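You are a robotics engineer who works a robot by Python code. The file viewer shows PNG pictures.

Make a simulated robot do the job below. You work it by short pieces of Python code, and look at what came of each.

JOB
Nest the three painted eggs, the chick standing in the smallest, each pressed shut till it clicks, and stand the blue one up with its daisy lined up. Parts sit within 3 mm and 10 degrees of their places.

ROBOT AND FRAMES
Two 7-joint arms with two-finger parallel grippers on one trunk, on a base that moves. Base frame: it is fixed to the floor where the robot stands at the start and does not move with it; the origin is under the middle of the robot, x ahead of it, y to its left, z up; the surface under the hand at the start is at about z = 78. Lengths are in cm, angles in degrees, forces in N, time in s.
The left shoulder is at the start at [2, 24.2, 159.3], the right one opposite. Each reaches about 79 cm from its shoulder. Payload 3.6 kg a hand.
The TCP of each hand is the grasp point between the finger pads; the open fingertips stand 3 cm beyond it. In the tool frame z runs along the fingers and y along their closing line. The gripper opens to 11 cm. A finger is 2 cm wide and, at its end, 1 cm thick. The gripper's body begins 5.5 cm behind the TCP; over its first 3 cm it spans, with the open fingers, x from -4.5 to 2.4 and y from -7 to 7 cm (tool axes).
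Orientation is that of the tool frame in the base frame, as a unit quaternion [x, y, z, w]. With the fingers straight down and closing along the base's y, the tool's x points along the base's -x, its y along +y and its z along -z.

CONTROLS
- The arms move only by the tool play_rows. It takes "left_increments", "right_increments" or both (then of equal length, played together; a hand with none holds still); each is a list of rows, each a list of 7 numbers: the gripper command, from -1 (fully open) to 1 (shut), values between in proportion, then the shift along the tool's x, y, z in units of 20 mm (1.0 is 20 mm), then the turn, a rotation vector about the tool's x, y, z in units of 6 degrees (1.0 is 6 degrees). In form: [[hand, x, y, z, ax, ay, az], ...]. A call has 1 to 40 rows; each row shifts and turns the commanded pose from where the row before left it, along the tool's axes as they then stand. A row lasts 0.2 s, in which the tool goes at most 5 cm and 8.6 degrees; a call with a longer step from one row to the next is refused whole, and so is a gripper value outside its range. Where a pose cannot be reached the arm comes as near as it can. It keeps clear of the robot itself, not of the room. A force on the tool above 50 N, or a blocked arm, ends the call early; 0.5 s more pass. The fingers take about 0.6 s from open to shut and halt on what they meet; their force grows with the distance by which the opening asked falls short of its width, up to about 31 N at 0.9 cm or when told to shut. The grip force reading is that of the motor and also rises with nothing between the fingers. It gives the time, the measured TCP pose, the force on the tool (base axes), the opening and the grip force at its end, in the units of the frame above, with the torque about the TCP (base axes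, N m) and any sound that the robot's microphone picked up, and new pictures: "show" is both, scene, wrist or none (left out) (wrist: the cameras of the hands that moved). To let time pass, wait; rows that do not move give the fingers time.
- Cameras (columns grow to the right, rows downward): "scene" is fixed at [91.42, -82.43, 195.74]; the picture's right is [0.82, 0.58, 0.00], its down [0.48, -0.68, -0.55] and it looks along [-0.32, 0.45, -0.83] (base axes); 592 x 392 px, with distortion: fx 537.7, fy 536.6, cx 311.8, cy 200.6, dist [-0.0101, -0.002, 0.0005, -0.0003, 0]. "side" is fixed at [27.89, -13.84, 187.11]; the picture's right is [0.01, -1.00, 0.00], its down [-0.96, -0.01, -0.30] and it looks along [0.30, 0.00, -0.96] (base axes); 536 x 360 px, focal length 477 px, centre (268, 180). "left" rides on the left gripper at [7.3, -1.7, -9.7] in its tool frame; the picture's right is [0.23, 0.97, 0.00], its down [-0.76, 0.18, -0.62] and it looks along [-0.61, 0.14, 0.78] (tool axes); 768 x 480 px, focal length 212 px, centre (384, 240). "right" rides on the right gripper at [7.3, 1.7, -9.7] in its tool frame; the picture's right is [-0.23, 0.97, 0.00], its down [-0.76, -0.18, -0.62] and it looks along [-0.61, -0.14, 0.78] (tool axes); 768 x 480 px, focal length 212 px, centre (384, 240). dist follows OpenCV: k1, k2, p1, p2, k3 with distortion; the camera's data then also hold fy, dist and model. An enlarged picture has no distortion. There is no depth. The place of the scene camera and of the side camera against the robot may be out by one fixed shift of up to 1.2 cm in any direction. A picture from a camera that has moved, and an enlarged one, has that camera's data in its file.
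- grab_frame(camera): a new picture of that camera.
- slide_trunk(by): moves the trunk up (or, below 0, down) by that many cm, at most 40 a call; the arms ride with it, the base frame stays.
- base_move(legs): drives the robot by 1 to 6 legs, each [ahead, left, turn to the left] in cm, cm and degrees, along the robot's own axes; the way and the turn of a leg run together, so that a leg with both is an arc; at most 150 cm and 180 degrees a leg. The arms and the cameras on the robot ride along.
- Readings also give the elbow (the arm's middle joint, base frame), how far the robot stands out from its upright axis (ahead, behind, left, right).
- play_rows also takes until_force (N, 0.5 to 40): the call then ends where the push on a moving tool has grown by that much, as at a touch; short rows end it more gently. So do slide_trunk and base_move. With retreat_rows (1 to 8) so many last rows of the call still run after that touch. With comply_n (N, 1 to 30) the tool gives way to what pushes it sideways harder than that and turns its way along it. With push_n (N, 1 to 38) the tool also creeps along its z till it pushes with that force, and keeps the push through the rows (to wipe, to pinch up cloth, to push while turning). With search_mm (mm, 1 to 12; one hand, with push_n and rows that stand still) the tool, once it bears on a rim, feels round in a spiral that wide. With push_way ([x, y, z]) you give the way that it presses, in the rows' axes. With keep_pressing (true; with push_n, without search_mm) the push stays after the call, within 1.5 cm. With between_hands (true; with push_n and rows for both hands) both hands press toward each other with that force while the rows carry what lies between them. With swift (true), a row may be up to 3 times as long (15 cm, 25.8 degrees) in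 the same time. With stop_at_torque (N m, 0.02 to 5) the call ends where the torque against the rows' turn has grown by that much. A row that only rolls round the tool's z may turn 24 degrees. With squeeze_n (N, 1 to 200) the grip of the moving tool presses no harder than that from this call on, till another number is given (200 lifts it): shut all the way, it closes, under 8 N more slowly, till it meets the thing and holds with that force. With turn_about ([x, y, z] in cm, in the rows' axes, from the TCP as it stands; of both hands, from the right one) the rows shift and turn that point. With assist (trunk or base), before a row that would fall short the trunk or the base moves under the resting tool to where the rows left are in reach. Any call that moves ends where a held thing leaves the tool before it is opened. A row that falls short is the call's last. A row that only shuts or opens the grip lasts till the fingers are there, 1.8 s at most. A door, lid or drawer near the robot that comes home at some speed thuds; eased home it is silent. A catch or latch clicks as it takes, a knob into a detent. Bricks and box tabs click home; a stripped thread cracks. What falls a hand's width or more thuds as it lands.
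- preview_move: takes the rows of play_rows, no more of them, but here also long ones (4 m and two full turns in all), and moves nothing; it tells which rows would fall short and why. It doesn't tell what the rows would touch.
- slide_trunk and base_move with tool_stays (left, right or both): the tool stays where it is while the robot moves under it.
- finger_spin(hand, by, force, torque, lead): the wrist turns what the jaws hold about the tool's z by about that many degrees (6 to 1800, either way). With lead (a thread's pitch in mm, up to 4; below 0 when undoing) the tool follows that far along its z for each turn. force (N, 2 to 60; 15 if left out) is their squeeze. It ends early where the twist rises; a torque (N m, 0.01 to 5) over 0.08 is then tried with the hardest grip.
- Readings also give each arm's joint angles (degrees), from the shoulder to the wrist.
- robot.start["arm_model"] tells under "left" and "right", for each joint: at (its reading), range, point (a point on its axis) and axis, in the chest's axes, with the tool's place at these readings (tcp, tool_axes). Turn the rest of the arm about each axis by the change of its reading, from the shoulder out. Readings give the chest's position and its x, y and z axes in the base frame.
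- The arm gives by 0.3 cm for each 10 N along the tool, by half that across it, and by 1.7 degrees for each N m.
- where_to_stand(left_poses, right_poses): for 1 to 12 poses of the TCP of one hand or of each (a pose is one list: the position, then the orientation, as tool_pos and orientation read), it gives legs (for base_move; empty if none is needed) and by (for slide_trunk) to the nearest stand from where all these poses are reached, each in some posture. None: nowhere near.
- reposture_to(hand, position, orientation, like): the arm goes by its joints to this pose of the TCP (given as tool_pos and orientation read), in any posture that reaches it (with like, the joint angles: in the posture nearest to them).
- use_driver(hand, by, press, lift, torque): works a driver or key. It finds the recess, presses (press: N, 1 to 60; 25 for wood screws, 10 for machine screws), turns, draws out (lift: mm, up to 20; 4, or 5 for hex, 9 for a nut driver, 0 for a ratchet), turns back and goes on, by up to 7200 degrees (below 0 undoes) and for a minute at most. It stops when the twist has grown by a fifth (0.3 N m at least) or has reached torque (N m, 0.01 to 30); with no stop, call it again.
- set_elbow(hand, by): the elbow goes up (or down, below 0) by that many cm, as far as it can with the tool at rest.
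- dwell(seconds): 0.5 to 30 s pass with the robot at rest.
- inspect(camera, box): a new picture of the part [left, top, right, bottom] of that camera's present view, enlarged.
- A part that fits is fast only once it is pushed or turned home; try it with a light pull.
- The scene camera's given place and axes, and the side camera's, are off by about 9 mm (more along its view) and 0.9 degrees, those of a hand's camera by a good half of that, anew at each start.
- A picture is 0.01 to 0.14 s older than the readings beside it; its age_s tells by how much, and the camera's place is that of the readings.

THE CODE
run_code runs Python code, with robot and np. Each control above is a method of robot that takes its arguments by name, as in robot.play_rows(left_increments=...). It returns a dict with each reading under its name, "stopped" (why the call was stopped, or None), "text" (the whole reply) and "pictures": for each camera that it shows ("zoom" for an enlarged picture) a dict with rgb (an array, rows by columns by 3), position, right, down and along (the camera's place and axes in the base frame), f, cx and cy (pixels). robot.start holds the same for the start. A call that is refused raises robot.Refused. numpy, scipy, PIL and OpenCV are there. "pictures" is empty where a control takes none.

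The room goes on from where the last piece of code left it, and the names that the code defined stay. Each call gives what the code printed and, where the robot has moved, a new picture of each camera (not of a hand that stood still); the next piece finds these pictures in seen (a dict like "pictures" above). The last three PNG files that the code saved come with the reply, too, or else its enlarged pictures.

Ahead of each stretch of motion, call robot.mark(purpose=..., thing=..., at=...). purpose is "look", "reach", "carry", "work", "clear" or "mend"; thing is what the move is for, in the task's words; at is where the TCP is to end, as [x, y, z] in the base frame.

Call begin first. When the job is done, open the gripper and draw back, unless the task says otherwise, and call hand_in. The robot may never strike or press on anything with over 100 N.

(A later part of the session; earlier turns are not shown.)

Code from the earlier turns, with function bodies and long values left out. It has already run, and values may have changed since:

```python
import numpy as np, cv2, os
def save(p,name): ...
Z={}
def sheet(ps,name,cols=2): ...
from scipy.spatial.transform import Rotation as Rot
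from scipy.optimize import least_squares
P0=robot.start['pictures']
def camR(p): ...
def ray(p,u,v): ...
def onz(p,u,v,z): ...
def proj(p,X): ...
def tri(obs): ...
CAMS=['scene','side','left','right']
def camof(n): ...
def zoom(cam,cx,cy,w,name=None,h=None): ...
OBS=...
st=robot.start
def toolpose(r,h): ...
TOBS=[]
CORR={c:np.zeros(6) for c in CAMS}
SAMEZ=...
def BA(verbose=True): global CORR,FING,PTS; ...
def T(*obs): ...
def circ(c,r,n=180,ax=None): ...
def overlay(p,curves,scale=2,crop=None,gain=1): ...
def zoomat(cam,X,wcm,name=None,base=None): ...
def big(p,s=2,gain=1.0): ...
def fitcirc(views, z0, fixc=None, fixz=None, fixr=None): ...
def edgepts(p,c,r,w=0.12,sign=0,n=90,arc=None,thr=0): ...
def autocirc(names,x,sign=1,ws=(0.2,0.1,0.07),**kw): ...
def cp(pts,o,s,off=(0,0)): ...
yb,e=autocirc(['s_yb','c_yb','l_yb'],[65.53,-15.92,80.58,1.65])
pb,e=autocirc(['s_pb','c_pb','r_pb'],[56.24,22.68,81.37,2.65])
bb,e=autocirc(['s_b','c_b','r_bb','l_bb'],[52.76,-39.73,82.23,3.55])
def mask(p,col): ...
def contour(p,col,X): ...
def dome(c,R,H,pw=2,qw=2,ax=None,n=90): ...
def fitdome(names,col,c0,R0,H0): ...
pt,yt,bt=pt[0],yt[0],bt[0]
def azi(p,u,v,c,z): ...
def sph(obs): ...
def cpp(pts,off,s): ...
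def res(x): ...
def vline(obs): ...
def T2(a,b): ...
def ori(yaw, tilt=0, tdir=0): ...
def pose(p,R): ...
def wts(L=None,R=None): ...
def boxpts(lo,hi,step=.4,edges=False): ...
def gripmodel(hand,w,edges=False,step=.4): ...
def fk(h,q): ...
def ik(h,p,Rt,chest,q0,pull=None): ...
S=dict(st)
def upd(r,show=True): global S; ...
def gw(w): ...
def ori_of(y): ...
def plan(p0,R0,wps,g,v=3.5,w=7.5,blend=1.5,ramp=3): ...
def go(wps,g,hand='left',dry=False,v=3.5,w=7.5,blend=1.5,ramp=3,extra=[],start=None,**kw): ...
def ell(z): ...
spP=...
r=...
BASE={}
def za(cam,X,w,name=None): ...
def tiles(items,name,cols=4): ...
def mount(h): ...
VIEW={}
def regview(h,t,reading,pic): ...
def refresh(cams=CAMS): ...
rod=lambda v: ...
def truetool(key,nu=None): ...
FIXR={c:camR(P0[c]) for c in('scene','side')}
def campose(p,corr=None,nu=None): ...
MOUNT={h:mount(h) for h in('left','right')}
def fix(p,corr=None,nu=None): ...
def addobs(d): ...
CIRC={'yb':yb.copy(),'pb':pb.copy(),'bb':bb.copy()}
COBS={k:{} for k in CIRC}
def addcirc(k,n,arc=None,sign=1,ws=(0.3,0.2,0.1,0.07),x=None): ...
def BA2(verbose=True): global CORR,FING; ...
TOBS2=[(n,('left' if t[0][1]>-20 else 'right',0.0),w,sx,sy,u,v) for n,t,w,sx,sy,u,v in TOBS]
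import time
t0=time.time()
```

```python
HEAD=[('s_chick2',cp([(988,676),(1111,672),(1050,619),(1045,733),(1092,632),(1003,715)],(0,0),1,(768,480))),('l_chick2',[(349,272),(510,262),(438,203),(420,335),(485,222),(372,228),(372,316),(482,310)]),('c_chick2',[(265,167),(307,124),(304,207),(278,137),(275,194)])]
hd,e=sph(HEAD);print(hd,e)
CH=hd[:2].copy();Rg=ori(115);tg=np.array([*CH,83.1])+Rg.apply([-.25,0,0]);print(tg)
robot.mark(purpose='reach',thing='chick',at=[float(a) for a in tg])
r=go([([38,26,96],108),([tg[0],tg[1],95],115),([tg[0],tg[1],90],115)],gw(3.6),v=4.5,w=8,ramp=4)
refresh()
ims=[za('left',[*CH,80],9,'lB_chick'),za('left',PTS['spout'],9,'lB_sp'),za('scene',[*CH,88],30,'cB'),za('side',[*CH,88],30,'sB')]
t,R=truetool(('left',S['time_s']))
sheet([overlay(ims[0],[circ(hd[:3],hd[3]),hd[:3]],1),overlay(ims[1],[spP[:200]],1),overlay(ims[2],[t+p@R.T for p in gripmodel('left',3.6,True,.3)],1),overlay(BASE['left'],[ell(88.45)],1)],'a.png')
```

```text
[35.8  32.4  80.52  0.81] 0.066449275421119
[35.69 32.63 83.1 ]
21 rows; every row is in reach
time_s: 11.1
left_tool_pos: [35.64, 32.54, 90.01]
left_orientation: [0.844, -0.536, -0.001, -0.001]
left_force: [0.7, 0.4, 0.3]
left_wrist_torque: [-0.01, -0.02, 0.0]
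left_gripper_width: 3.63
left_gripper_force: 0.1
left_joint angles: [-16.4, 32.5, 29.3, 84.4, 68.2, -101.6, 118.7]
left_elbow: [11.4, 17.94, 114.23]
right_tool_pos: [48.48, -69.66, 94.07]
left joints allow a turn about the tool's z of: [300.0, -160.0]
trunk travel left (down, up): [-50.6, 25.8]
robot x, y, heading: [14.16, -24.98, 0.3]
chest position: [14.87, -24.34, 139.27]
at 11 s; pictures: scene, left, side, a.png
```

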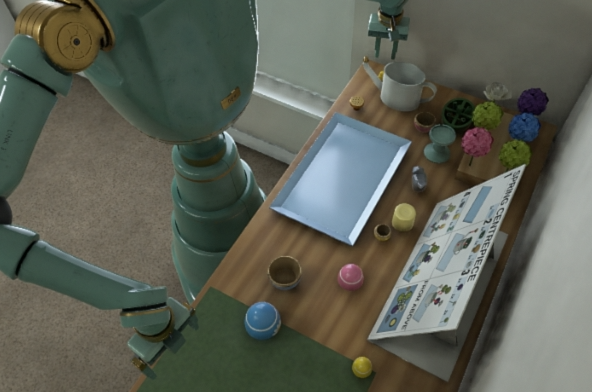

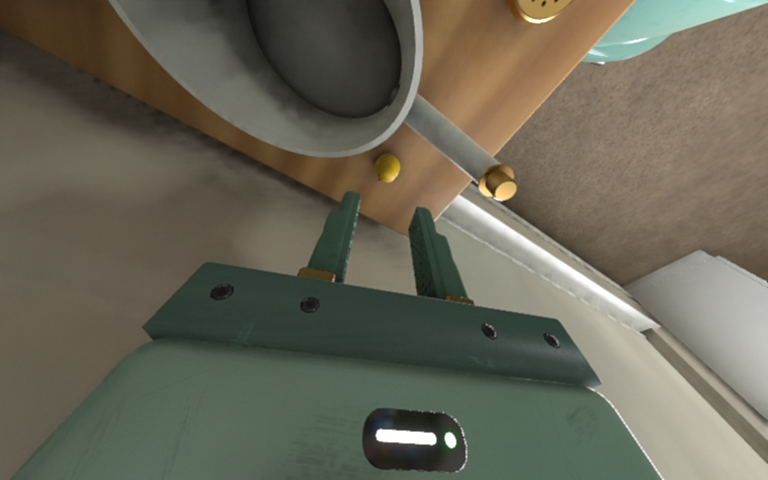

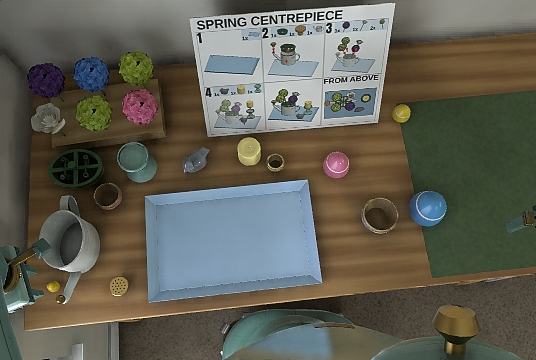

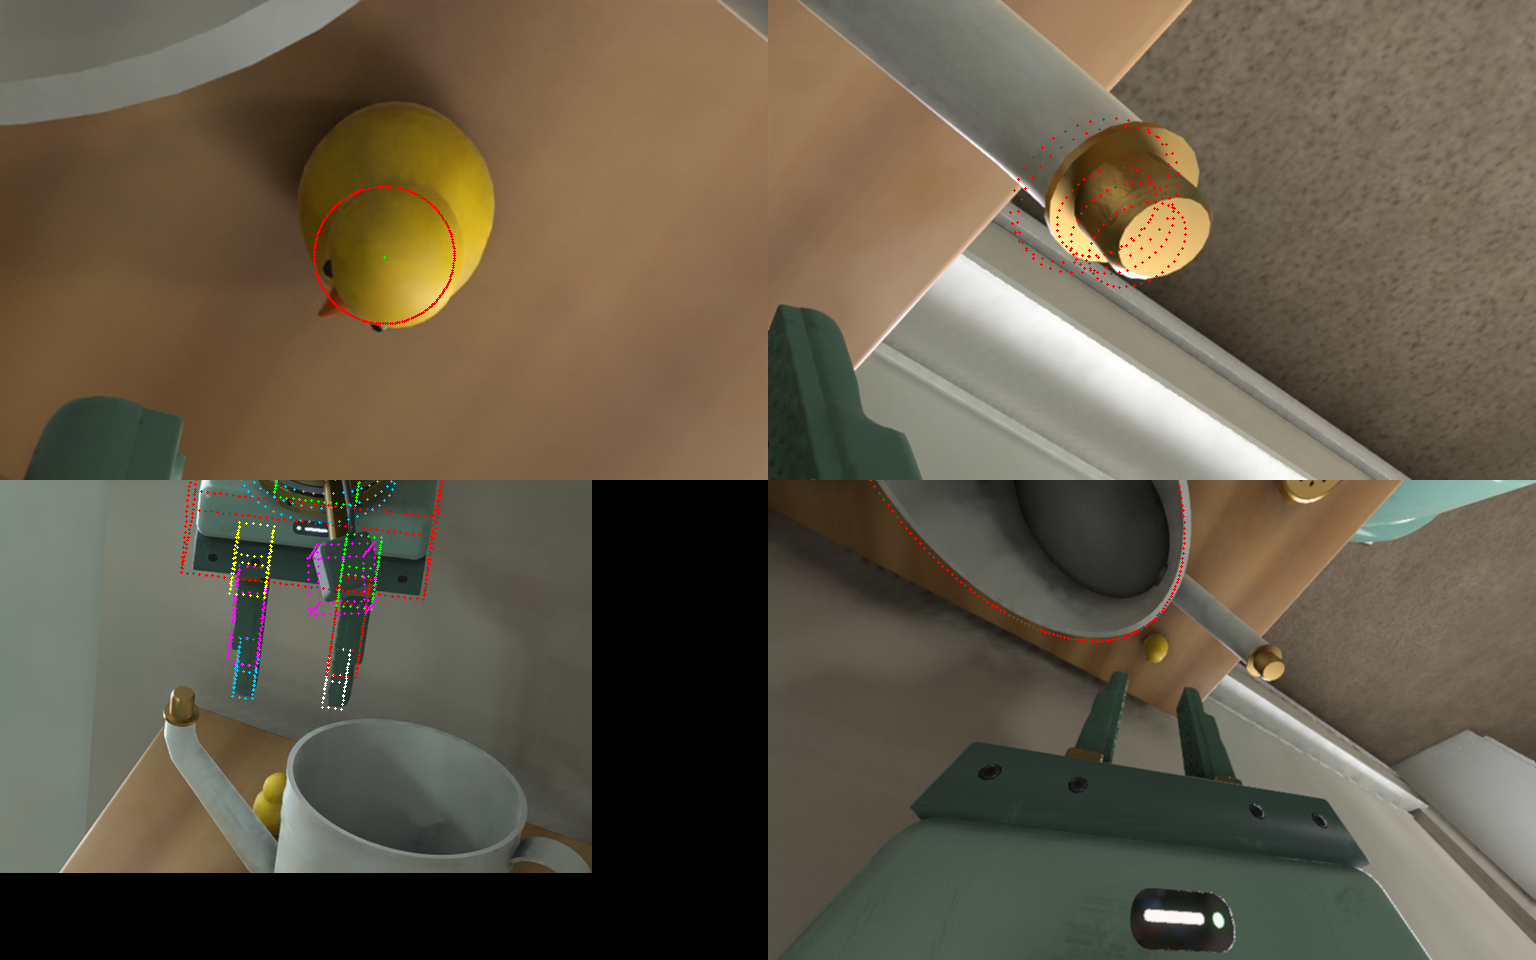

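```python
def zh(cam,cx,cy,w,name):
    p=zoom(cam,cx,cy,w,name);p['t']=S['time_s'];return p
zh('left',388,205,128,'lB_f');za('scene',[*CH,85],14,'cB_f');za('side',[*CH,86],14,'sB_f')
t,R=truetool(('left',S['time_s']));w=S['left_gripper_width']
tips=lambda t,R,w:np.array([t+R@[sx*FING[0],sy*(w/2+FING[2]),FING[1]] for sx in(1,-1) for sy in(1,-1)])
sheet([overlay(Z['lB_f'],[tips(t,R,w)],2,gain=1.3)],'a.png',1)
sheet([overlay(Z['cB_f'],[tips(t,R,w)],2,gain=1.5),overlay(Z['sB_f'],[tips(t,R,w)],2,gain=1.5)],'b.png',1)
for n in('lB_f','cB_f','sB_f'): print(proj(fix(Z[n]),tips(t,R,w))*2)
```

```text
[[1115.63  490.71]
 [ 442.14  340.  ]
 [1011.16  765.13]
 [ 386.55  635.78]]
[[430.83 280.32]
 [753.43 317.71]
 [449.14 171.78]
 [769.66 208.65]]
[[593.31 468.52]
 [510.07 195.85]
 [447.66 531.06]
 [365.72 257.02]]
at 11 s; pictures: a.png, b.png
```

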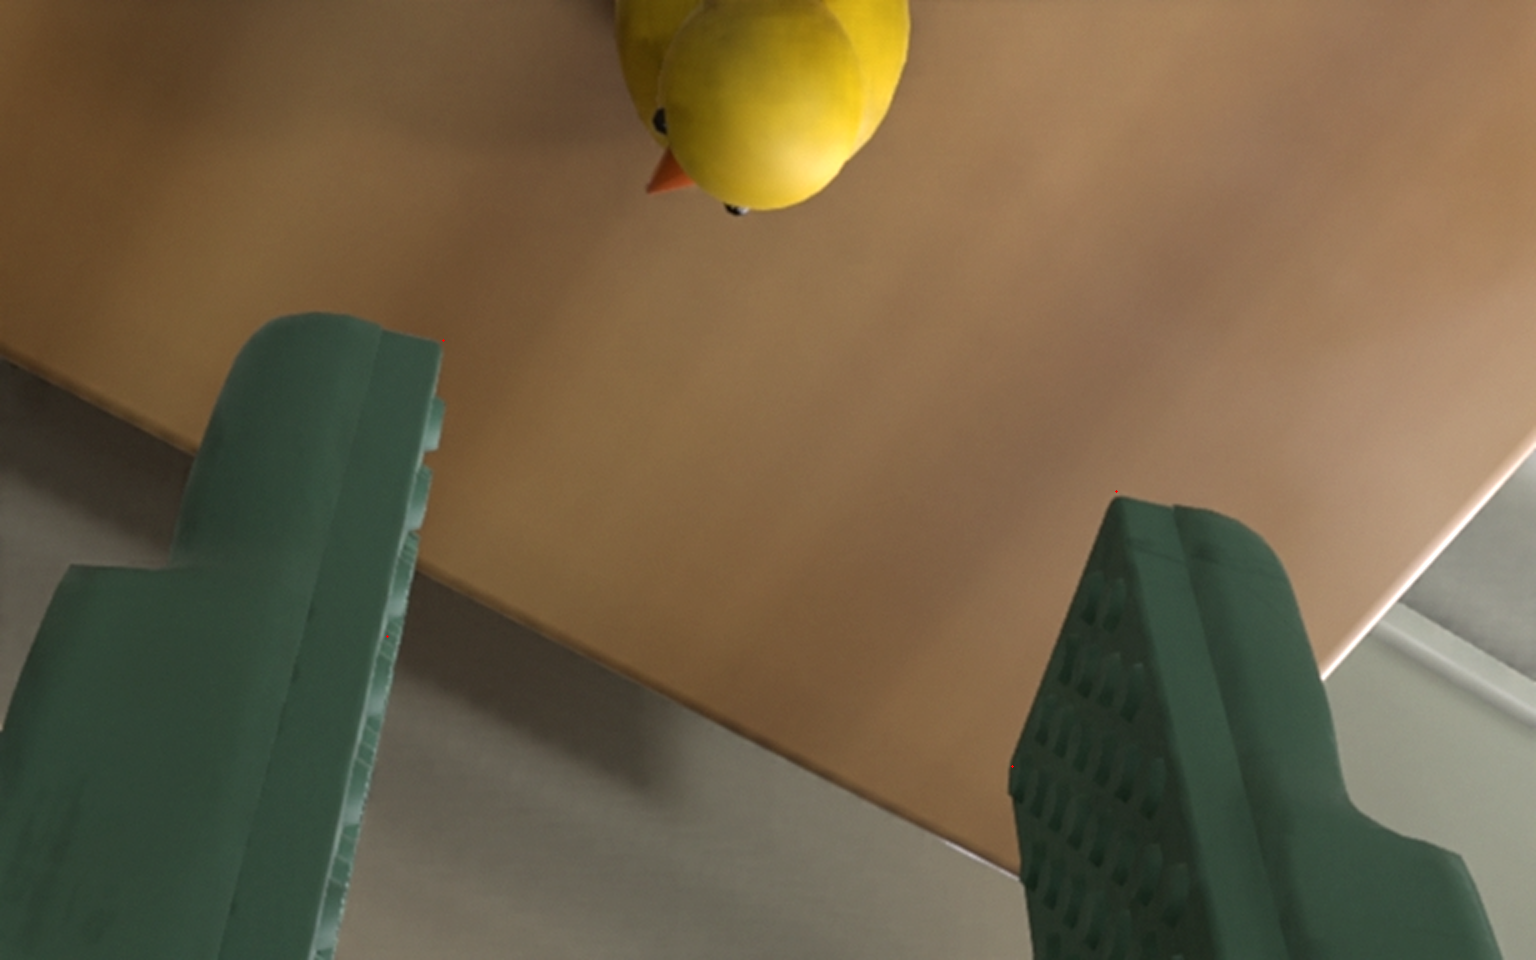

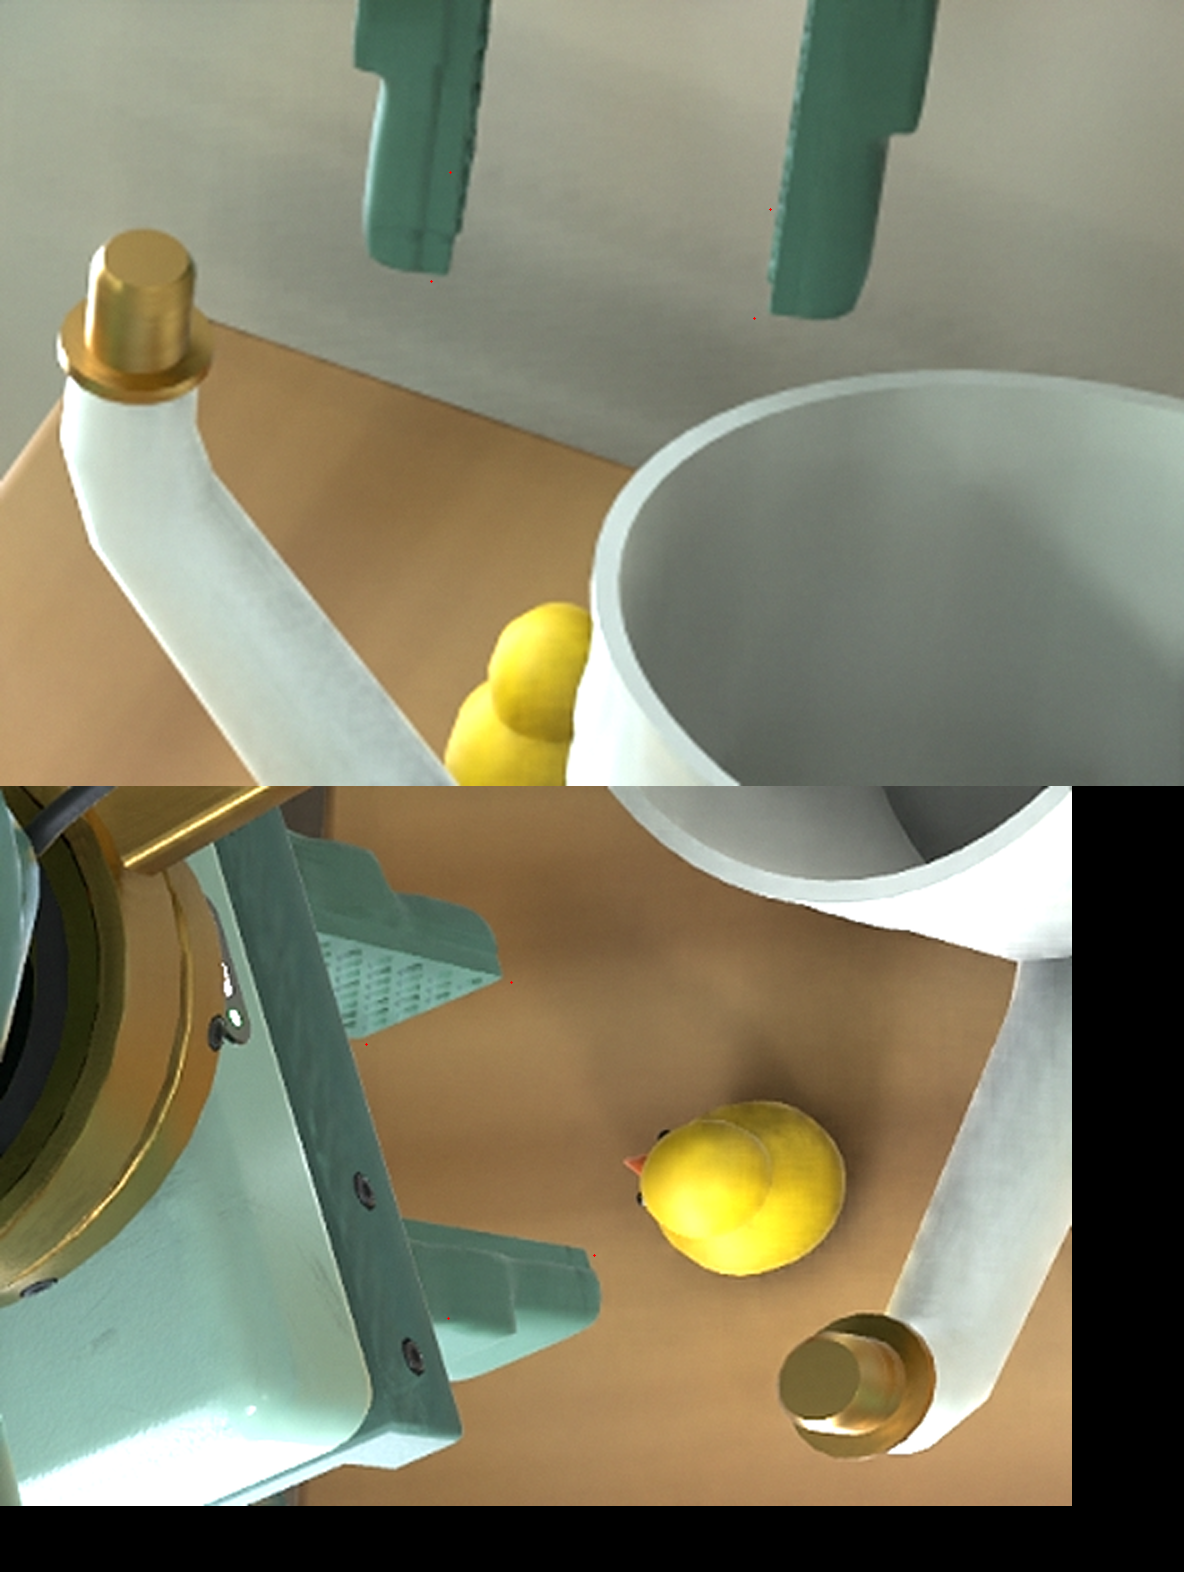

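```python
h2=lambda u,v:((u+.5)/2-.5,(v+.5)/2-.5)
key=('left',S['time_s'])
OBS['head']=[('lB_chick',395,255.5),('cB_f',*h2(556,671)),('sB_f',*h2(707,1180-786)),('l_chick2',429.5,269)]
OBS['spout']+=[('lB_sp',1164.5-768,238),('cB_f',*h2(146,259)),('sB_f',*h2(820,1380-786))]
for n,sx,sy,u,v in [('lB_f',1,1,1117,494),('lB_f',1,-1,443,344),('lB_f',-1,1,1010,770),('cB_f',1,1,448,275),('cB_f',1,-1,771,315),('sB_f',1,1,585,1249-786),('sB_f',1,-1,502,978-786),('sB_f',-1,-1,358,1039-786)]:
    TOBS2.append((n,key,w,sx,sy,*h2(u,v)))
BA2()
t,R=truetool(key);print('tool',t,'head in tool',R.T@(PTS['head']-t),'spout in tool',R.T@(PTS['spout']-t))
print('can rim in tool',[R.T@(onz(fix(BASE['left']),u,v,88.47)-t) for u,v in [(150,55),(200,103),(250,135),(290,152),(330,157),(370,149)]])
HEAD2=[('lB_chick',[(328,255),(462,250),(396,183),(395,328)]),('sB_f',[h2(642,1182-786),h2(772,1175-786),h2(710,1120-786),h2(703,1240-786)])]+HEAD[1:]
print(sph(HEAD2))
print('body r',np.linalg.norm(onz(fix(Z['lB_chick']),298,205,79.1)-onz(fix(Z['lB_chick']),495,205,79.1))/2)
```

```text
cost 40.8 fing [0.97 3.   0.09]
scene [ 0.56 -0.11  0.09  0.56 -0.49  0.04] [0.15 0.12 0.12 0.05 0.06 0.05]
side [-0.19  0.17  0.37  0.02  0.56 -0.5 ] [0.16 0.15 0.09 0.08 0.08 0.05]
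left [-0.06 -0.03  0.11  0.54 -0.19 -0.75] [0.02 0.04 0.06 0.08 0.07 0.07]
right [ 0.22  0.34 -0.11  0.43  0.03 -0.14] [0.03 0.04 0.06 0.1  0.08 0.07]
mat1 [ 39.22 -51.67  78.06] [0.05 0.05 0.08]
spout [32.63 26.6  89.54] [0.05 0.05 0.08]
head [35.72 32.34 80.5 ] [0.05 0.06 0.1 ]
yb [ 65.34 -16.04  80.76   1.68] [0.04 0.04 0.07 0.  ]
pb [56.07 22.27 81.68  2.63] [0.04 0.05 0.07 0.  ]
bb [ 52.63 -39.74  82.59   3.63] [0.04 0.03 0.07 0.  ]
('left', 0.0) [-0.04 -0.06 -0.01 -0.04  0.06 -0.  ] read-cam [-0.05 -0.01  0.04]
('left', 6.6) [ 0.04  0.    0.01 -0.02 -0.04  0.02] read-cam [0.01 0.16 0.03]
('right', 0.0) [-0.    0.02 -0.02 -0.    0.04 -0.04] read-cam [ 0.09  0.05 -0.07]
('right', 6.6) [-0.01  0.    0.01  0.03 -0.01  0.03] read-cam [ 0.03  0.11 -0.06]
('left', 11.1) [0.02 0.03 0.   0.   0.   0.01] read-cam [ 0.02 -0.03 -0.05]
tool [35.65 32.58 90.04] head in tool [0.28 0.05 9.54] spout in tool [4.14 5.28 0.48]
can rim in tool [array([  5.61, -11.17,   1.57]), array([ 4.29, -9.67,  1.57]), array([ 3.43, -7.66,  1.57]), array([ 3.07, -5.79,  1.57]), array([ 3.31, -3.78,  1.56]), array([ 4.19, -1.86,  1.56])]
(array([35.72, 32.33, 80.5 ,  0.81]), np.float64(0.06450023075731104))
body r 1.1958186876038457
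at 11 s; pictures: none, as the robot has not moved
```

```python
def here():
    k=('left',S['time_s'])
    if k in VIEW:
        t,R=truetool(k);return t,Rot.from_matrix(R)
    return toolpose(S,'left')
t,R=here();tg=t+R.apply([0,0.05,0]);tg[2]=83.18
r=go([(tg,115)],gw(3.6),v=1.6,ramp=3,start=(t,R),extra=[[1,0,0,0,0,0,0]],squeeze_n=10)
refresh()
sheet([za('left',[*CH,80.3],8,'lC_chick'),za('scene',[*CH,81],12,'cC'),za('side',[*CH,81],12,'sC')],'a.png')
```

```text
9 rows; every row is in reach
time_s: 14.8
left_tool_pos: [35.7, 32.54, 83.12]
left_orientation: [0.844, -0.537, 0.0, 0.001]
left_force: [-0.2, -0.4, 0.4]
left_wrist_torque: [0.04, 0.0, 0.01]
left_gripper_width: 1.41
left_gripper_force: 8.2
left_joint angles: [-10.0, 30.7, 24.2, 67.8, 59.8, -86.5, 107.0]
left_elbow: [14.2, 16.66, 113.03]
right_tool_pos: [48.48, -69.68, 94.06]
left joints allow a turn about the tool's z of: [290.0, -150.0]
trunk travel left (down, up): [-50.6, 25.8]
robot x, y, heading: [14.16, -24.98, 0.3]
chest position: [14.86, -24.36, 139.27]
at 15 s; pictures: scene, left, side, a.png
```

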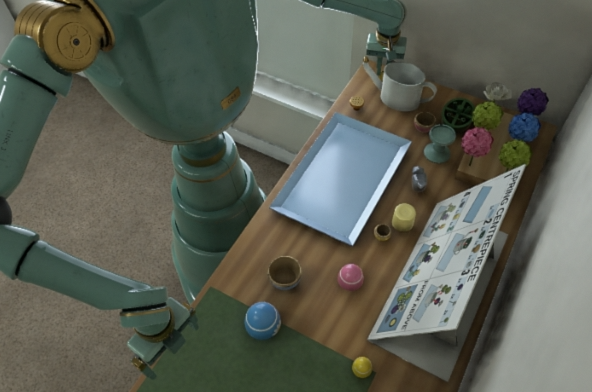

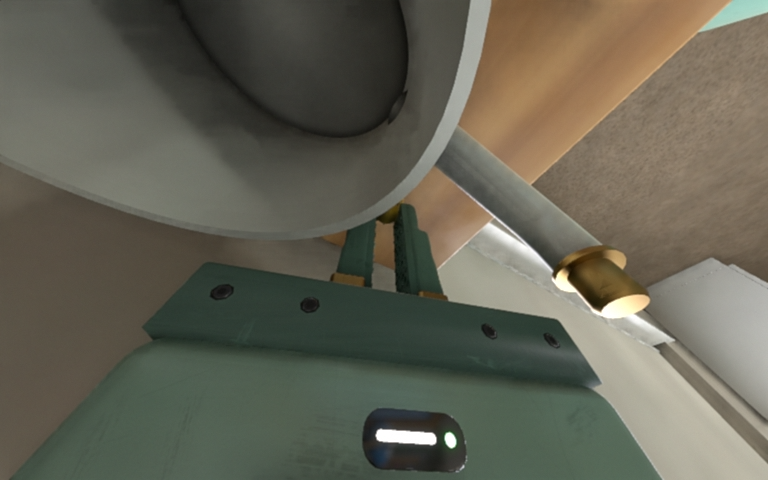

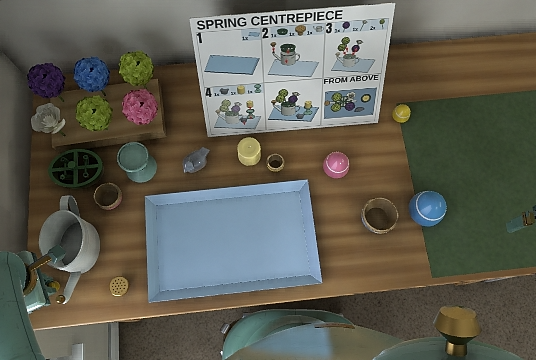

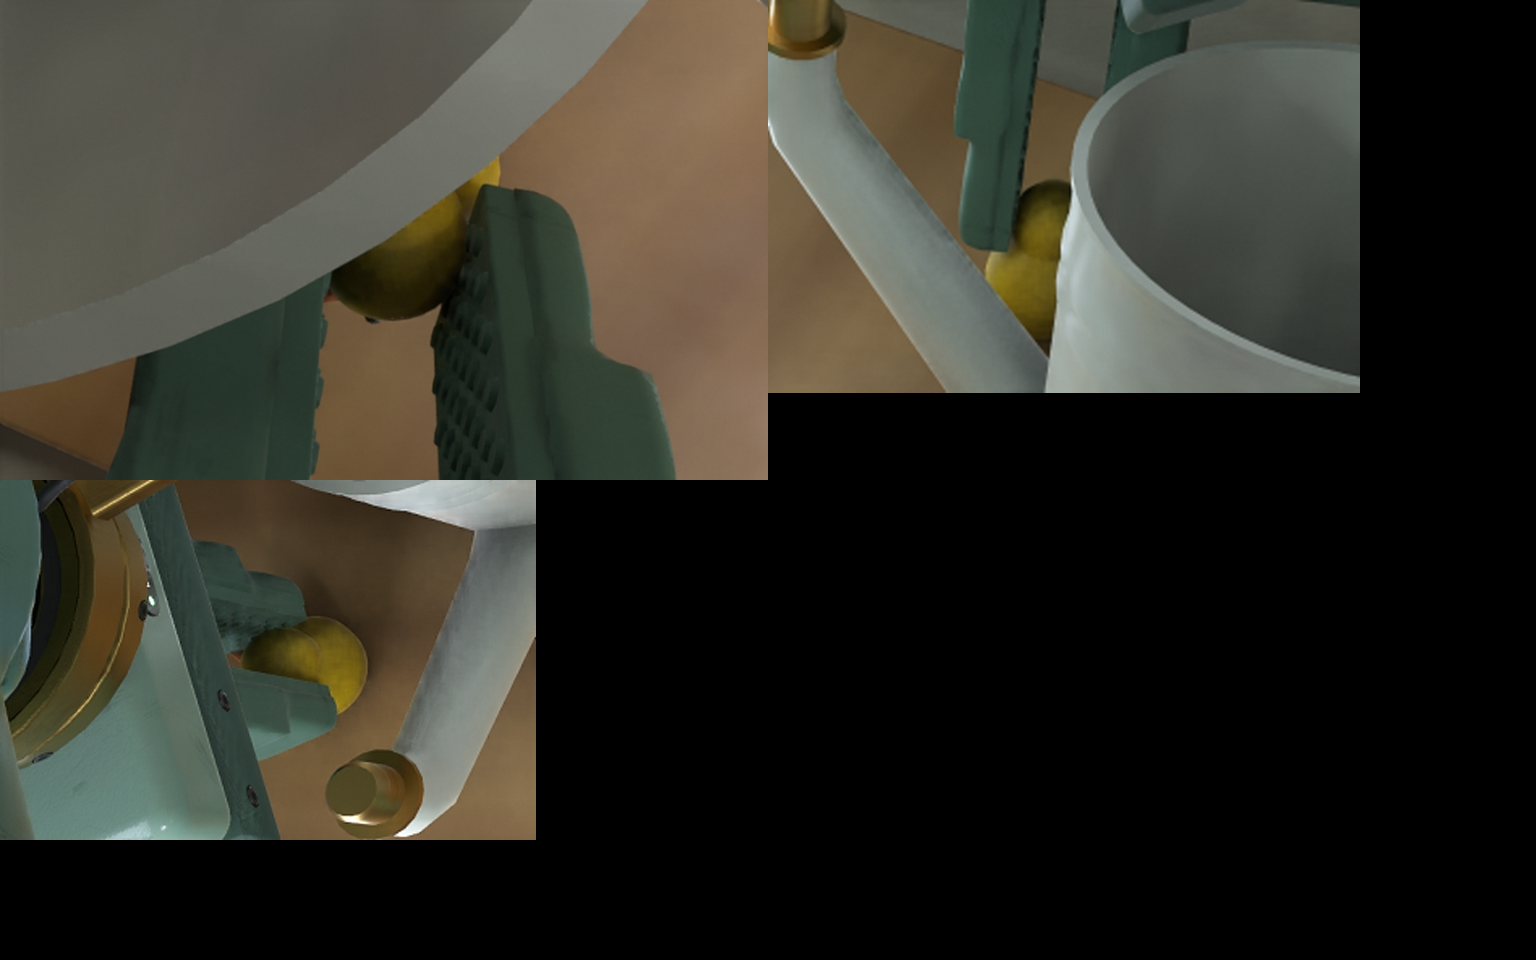

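```python
G_chick=here()
robot.mark(purpose='carry',thing='chick',at=[65.3,-16.0,83.9])
t,R=here()
r=go([([t[0],t[1],92.5],115),([t[0]+.5,t[1]-1,97.5],112),([41,21,97],75),([44.1,17.2,92],55)],1,v=3,w=7.5,ramp=4,blend=1.2,start=(t,R))
refresh(['left','scene'])
t,R=here();X=t+R.apply([.28,0,3.6])
sheet([za('left',X,8,'lD_chick'),za('scene',X,12,'cD')],'a.png')
```

```text
17 rows; every row is in reach
time_s: 18.5
left_tool_pos: [44.08, 17.17, 92.05]
left_orientation: [-0.462, 0.887, 0.002, -0.001]
left_force: [-1.4, -0.6, -0.4]
left_wrist_torque: [-0.01, -0.02, 0.02]
left_gripper_width: 1.39
left_gripper_force: 7.9
left_joint angles: [-8.1, 32.6, 4.0, 100.5, 69.0, -111.7, 93.6]
left_elbow: [15.29, 16.94, 112.7]
right_tool_pos: [48.48, -69.67, 94.06]
left joints allow a turn about the tool's z of: [270.0, -110.0]
trunk travel left (down, up): [-50.6, 25.8]
robot x, y, heading: [14.16, -24.98, 0.3]
chest position: [14.87, -24.35, 139.27]
at 19 s; pictures: scene, left, side, a.png
```

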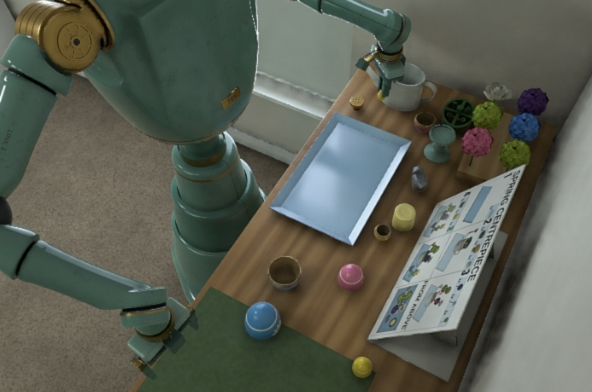

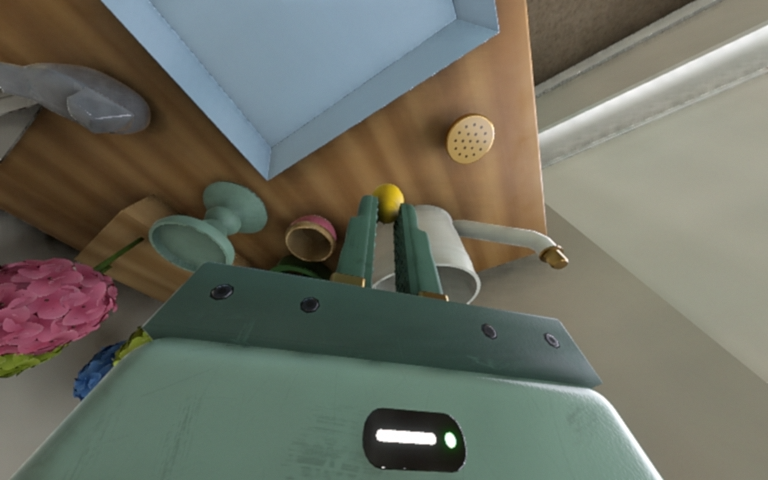

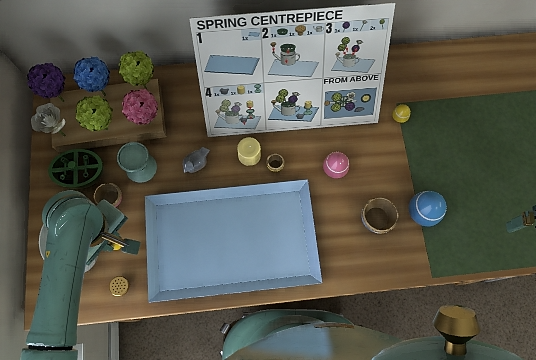

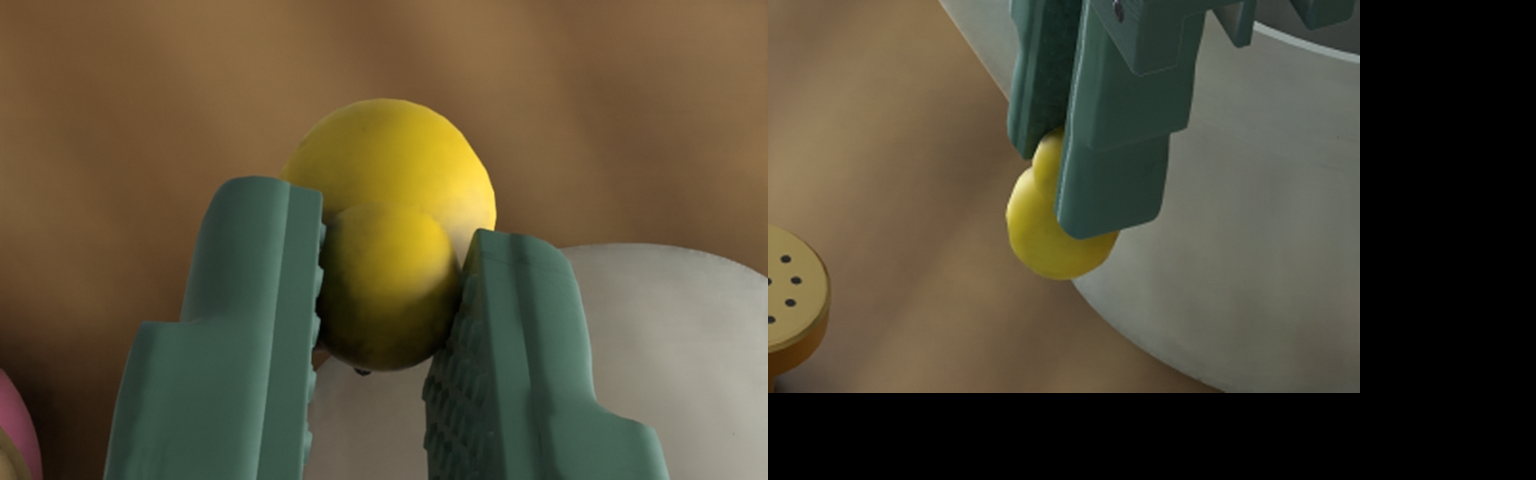

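```python
za('left',CIRC['pb'][:3],13,'lD_pb');addcirc('pb','lD_pb')
IT=tiles([('left',k,'lD_'+k) for k in ['ti1','to1','ti4','to4','spout']],'a.png',5)
r=upd(robot.base_move(legs=[[10.0,-14.9,-25]]))
print(S['chest axes'])
```

```text
pb lD_pb [56.02 22.23 81.68  2.62] 90 0.004
time_s: 20.8
left_tool_pos: [65.47, -16.16, 92.08]
left_orientation: [-0.254, 0.967, -0.001, 0.0]
left_force: [-0.3, 0.0, 0.8]
left_wrist_torque: [-0.03, -0.01, -0.02]
left_gripper_width: 1.39
left_gripper_force: 7.4
left_joint angles: [-8.4, 32.6, 4.1, 100.6, 68.9, -111.1, 92.9]
left_elbow: [38.88, -4.12, 113.03]
right_tool_pos: [32.27, -96.75, 94.13]
trunk travel left (down, up): [-50.6, 25.8]
robot x, y, heading: [20.0, -41.03, -24.9]
chest position: [21.25, -41.48, 139.19]
[[0.9057, -0.423, -0.0261], [0.4232, 0.9061, -0.0004], [0.0238, -0.0106, 0.9997]]
at 21 s; pictures: scene, right, left, side, a.png
```

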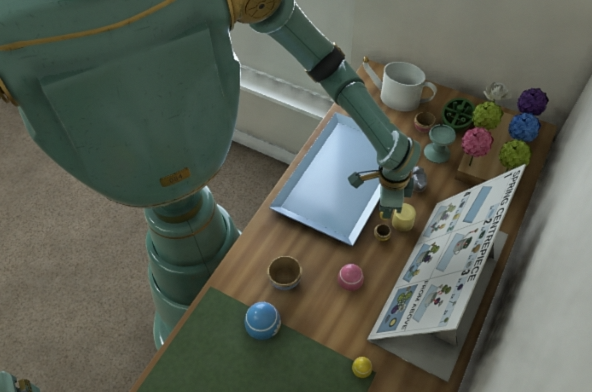

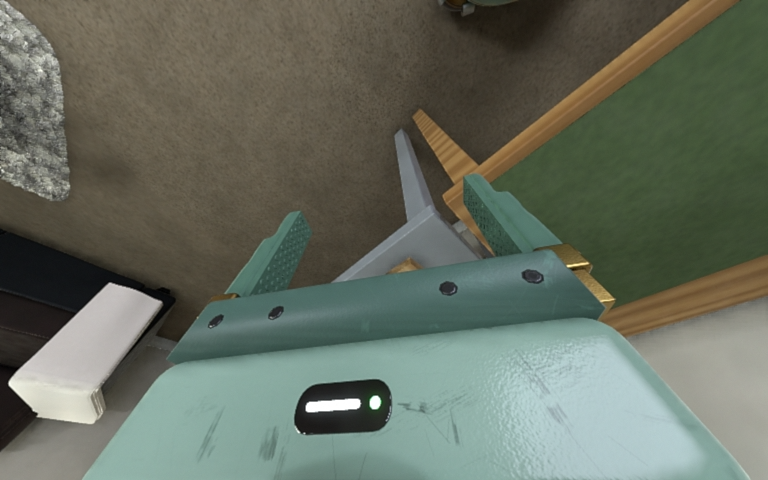

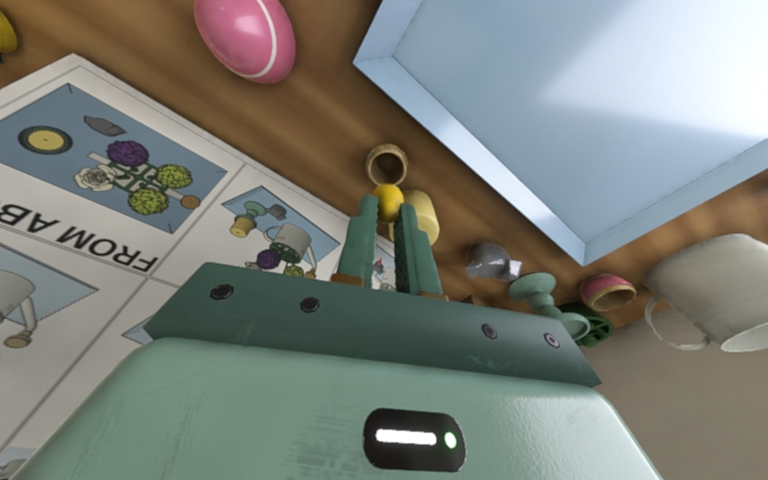

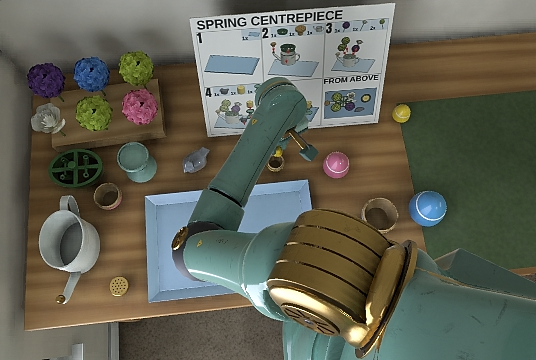

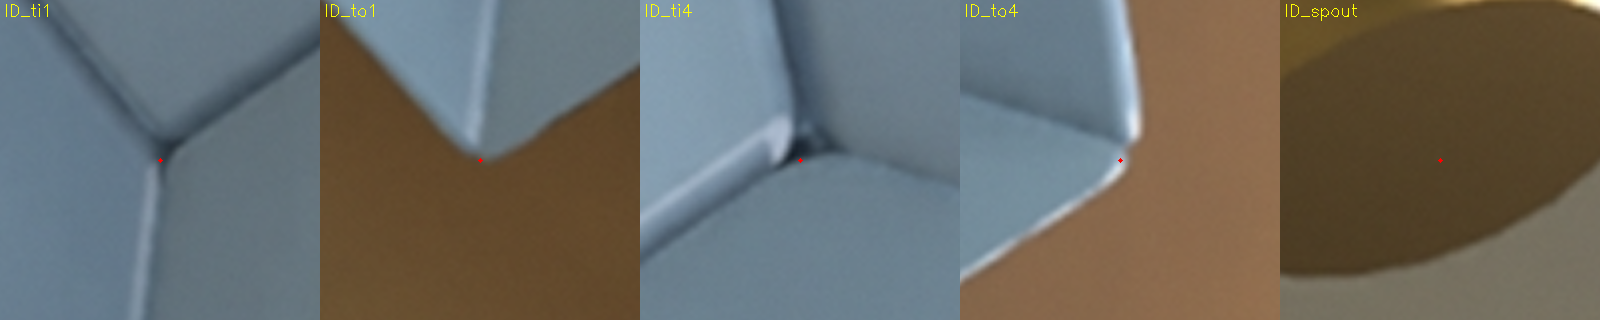

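```python
addobs({'lD_ti1':(163,148),'lD_to1':(482,156),'lD_ti4':(803,145),'lD_to4':(1132,146),'lD_spout':(1422,138)})
refresh()
t,R=here();X=t+R.apply([.28,0,3.6])
za('left',CIRC['yb'][:3],10,'lE_yb');addcirc('yb','lE_yb');za('left',CIRC['pb'][:3],16,'lE_pb');addcirc('pb','lE_pb')
za('left',X,8,'lE_chick');za('scene',X,12,'cE');za('side',X,12,'sE');za('left',[65.5,-30.6,80.5],18,'lE_pt')
IT=tiles([('left',k,'lE_'+k) for k in ['ti1','to1','ti2','to2','card_br','card_br2','card_br3']],'a.png',4)
sheet([Z['lE_yb'],Z['lE_chick'],Z['cE'],Z['sE']],'b.png')
```

```text
yb lE_yb [ 65.41 -16.09  80.76   1.68] 85 0.013
pb lE_pb [56.15 22.17 81.68  2.62] 89 0.013
at 21 s; pictures: a.png, b.png
```

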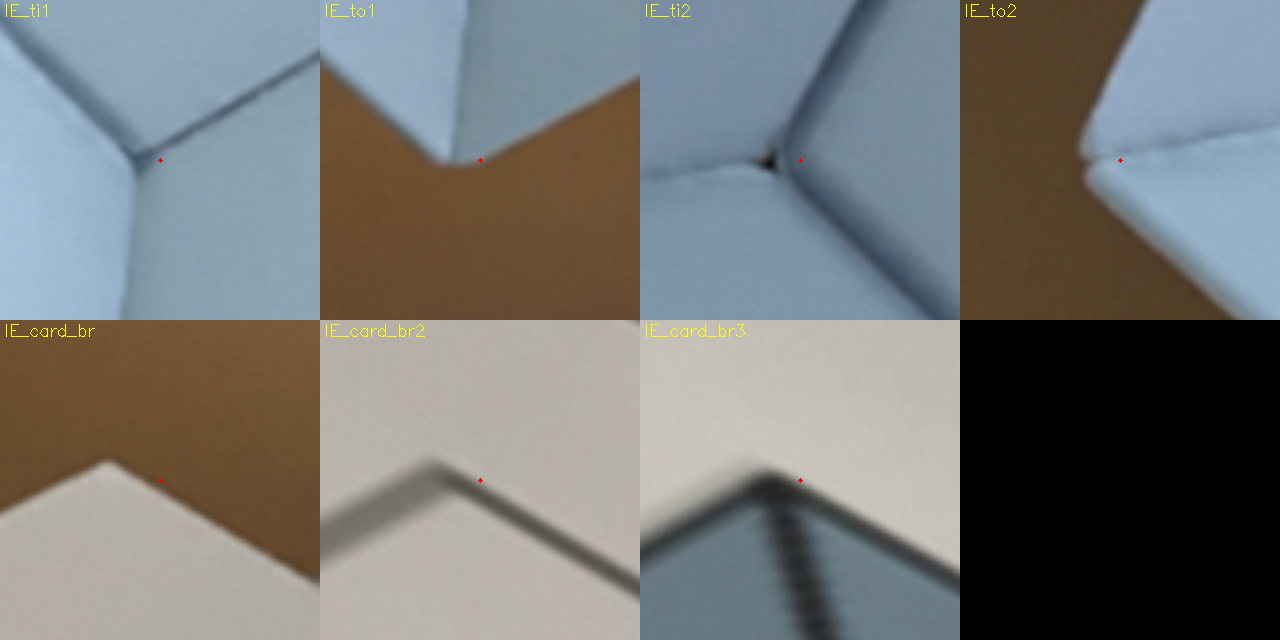

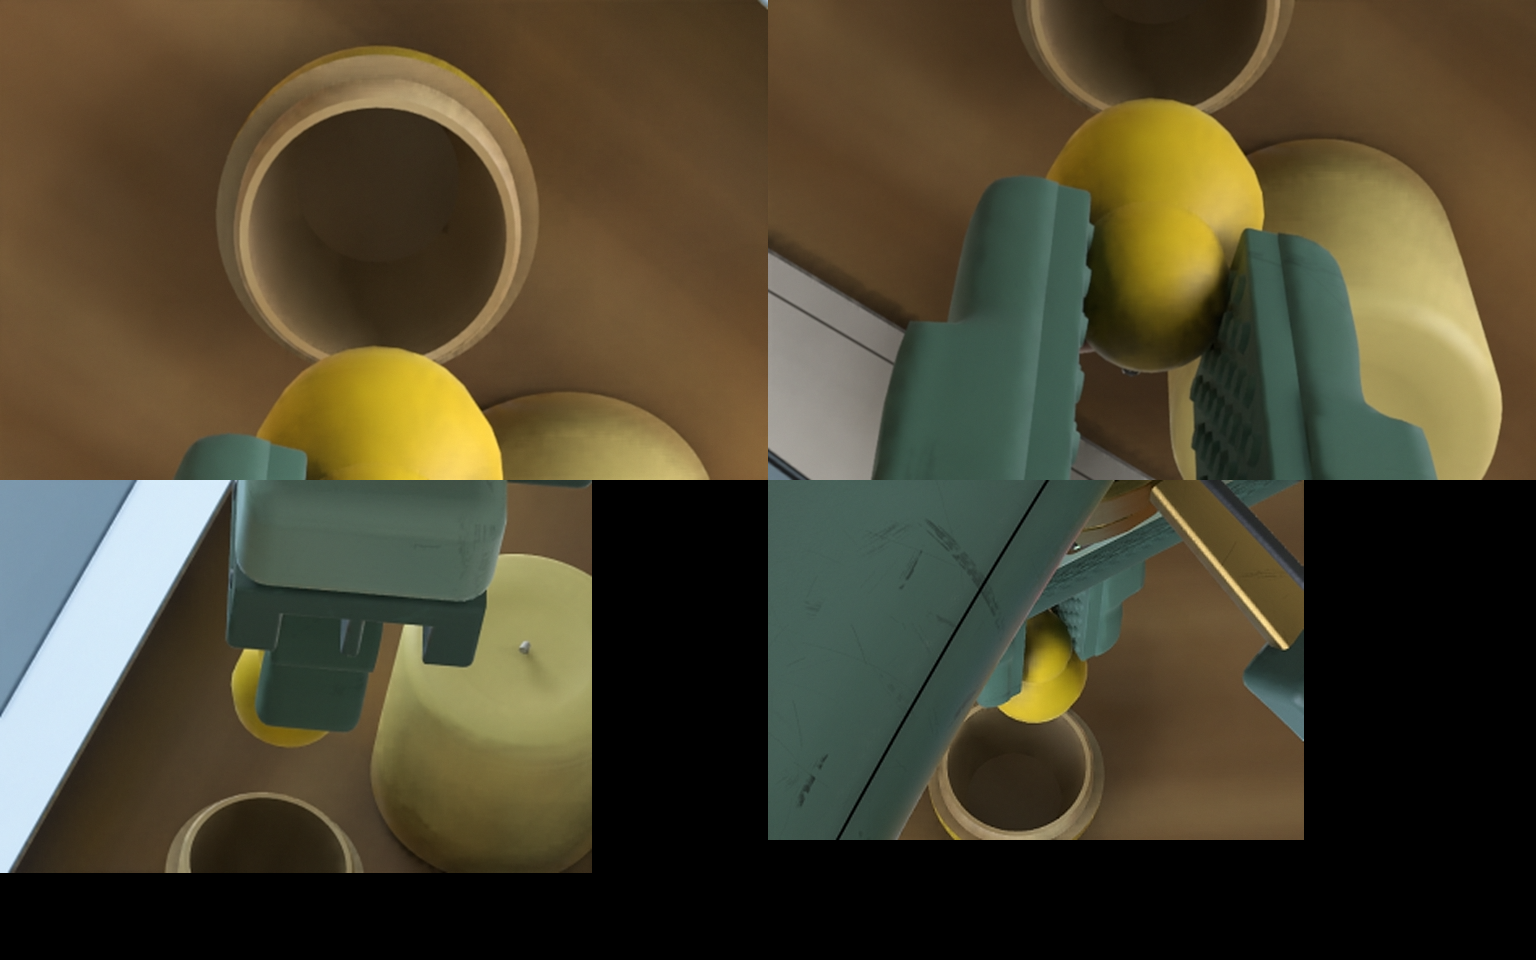

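```python
addobs({'lE_ti1':(140,160),'lE_to1':(452,164),'lE_ti2':(776,160),'lE_to2':(1085,163),'lE_card_br':(108,460),'lE_card_br2':(437,473),'lE_card_br3':(768,480)})
BA2()
t,R=here()
def sph(obs,x0,r=None):
    rs=[ray(fix(Z[n]),u,v) for n,pts in obs for u,v in pts]
    def res(x): return [np.linalg.norm(np.cross(x[:3]-o,d))-x[3] for o,d in rs]+([(x[3]-r)*3] if r else [])
    s=least_squares(res,list(x0)+[r or 1]);return s.x,np.abs(s.fun).max()
hd,e=sph([('lE_chick',[(1152-768,200),(1228-768,290),(1150-768,372),(1210-768,232),(1205-768,346),(1098-768,343)]),('sE',[(1072-768,648-480),(1040-768,680-480),(1043-768,616-480),(1063-768,670-480)])],t+R.apply([.28,0,2.65]),.81)
bd,e2=sph([('lE_chick',[(1150-768,98),(1264-768,215),(1050-768,175),(1232-768,133),(1085-768,124)]),('sE',[(1087-768,670-480),(1036-768,723-480),(1000-768,708-480),(1073-768,707-480)]),('cE',[(231,688-480),(290,747-480),(248,730-480),(245,651-480),(328,733-480)])],t+R.apply([.28,0,4.1]))
print('head',R.inv().apply(hd[:3]-t),hd[3],e,'body',R.inv().apply(bd[:3]-t),bd[3],e2)
print('grasp',G_chick[1].inv().apply(PTS['head']-G_chick[0]),G_chick[0])
print('yb in tool',R.inv().apply(CIRC['yb'][:3]-t),t)
print('floor',fitcirc([(Z['lE_yb'],[(300,185),(378,263),(457,185),(325,242),(435,240)]),(Z['s_yb'],cp([(207,400),(465,400),(335,283),(245,318),(425,318)],(220,110),4)),(Z['c_yb'],cp([(885,360),(985,311),(1100,385),(925,322),(1060,338)],(180,140),4,(680,0))),(Z['l_yb'],[(380,196),(410,225),(460,236)])],78.3,fixc=CIRC['yb']))
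```

```text
cost 44.8 fing [0.97 3.   0.09]
scene [ 0.51 -0.14  0.06  0.54 -0.47  0.03] [0.14 0.11 0.11 0.05 0.06 0.05]
side [-0.14  0.18  0.35  0.03  0.54 -0.5 ] [0.15 0.14 0.08 0.08 0.07 0.04]
left [-0.06 -0.04  0.1   0.48 -0.19 -0.76] [0.02 0.04 0.05 0.07 0.06 0.06]
right [ 0.22  0.33 -0.11  0.42  0.02 -0.13] [0.03 0.04 0.06 0.1  0.08 0.07]
mat1 [ 39.24 -51.69  78.06] [0.05 0.04 0.08]
spout [32.63 26.61 89.5 ] [0.04 0.04 0.07]
head [35.74 32.35 80.47] [0.04 0.06 0.09]
yb [ 65.36 -16.05  80.77   1.68] [0.04 0.03 0.07 0.  ]
pb [56.08 22.27 81.68  2.63] [0.04 0.04 0.07 0.  ]
bb [ 52.65 -39.76  82.59   3.63] [0.04 0.03 0.07 0.  ]
('left', 0.0) [-0.05 -0.07 -0.01 -0.05  0.08 -0.01] read-cam [-0.05 -0.01  0.04]
('left', 6.6) [ 0.05 -0.01  0.01 -0.04 -0.01  0.01] read-cam [0.01 0.16 0.03]
('right', 0.0) [ 0.    0.01 -0.01 -0.01  0.04 -0.03] read-cam [ 0.09  0.05 -0.07]
('right', 6.6) [-0.01 -0.01  0.01  0.02 -0.01  0.02] read-cam [ 0.03  0.11 -0.06]
('left', 11.1) [ 0.03  0.04 -0.01 -0.   -0.    0.01] read-cam [ 0.02 -0.03 -0.05]
('left', 18.5) [ 0.02 -0.01  0.03  0.04 -0.01 -0.01] read-cam [ 0.06 -0.11  0.01]
('left', 20.8) [-0.05  0.04 -0.01  0.02 -0.01  0.02] read-cam [ 0.08 -0.01  0.01]
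head [0.29 0.   2.69] 0.7975989810895046 0.11138833283253957 body [0.28 0.   4.22] 1.1895872875959488 0.03923496993865272
grasp [0.22 0.02 2.6 ] [35.66 32.57 83.07]
yb in tool [-0.    0.09 11.3 ] [ 65.38 -16.12  92.07]
floor (array([ 65.36, -16.05,  78.39,   1.14]), 0.022074611097719198)
at 21 s; pictures: none, as the robot has not moved
```

```python
t,R=here();Rg=ori(29.5);tg=CIRC['yb'][:3]-Rg.apply([.28,0,0]);tg[2]=83.85
r=go([([tg[0],tg[1],88],Rg),(tg,Rg)],1,v=1.6,ramp=4,start=(t,R))
refresh()
t,R=here()
za('left',CIRC['yb'][:3],12,'lF_yb');za('scene',CIRC['yb'][:3],12,'cF');za('side',CIRC['yb'][:3],12,'sF')
yb=CIRC['yb']
sheet([overlay(Z[n],[circ(yb[:3],yb[3],60),tips(t,R.as_matrix(),S['left_gripper_width'])],1.5) for n in('lF_yb','cF','sF')],'a.png');print(t,tg)
```

```text
10 rows; every row is in reach
time_s: 23.1
left_tool_pos: [65.57, -15.83, 83.83]
left_orientation: [-0.254, 0.967, 0.0, 0.0]
left_force: [-0.4, -0.3, -0.2]
left_wrist_torque: [-0.01, 0.0, 0.01]
left_gripper_width: 1.4
left_gripper_force: 8.0
left_joint angles: [-4.8, 28.7, -0.6, 83.1, 56.7, -92.4, 79.2]
left_elbow: [39.44, -6.92, 111.55]
right_tool_pos: [32.26, -96.79, 94.1]
left joints allow a turn about the tool's z of: [270.0, -130.0]
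trunk travel left (down, up): [-50.6, 25.8]
robot x, y, heading: [20.0, -41.03, -24.9]
chest position: [21.26, -41.52, 139.33]
[ 65.6  -15.87  83.81] [ 65.6  -15.91  83.85]
at 23 s; pictures: scene, left, side
```

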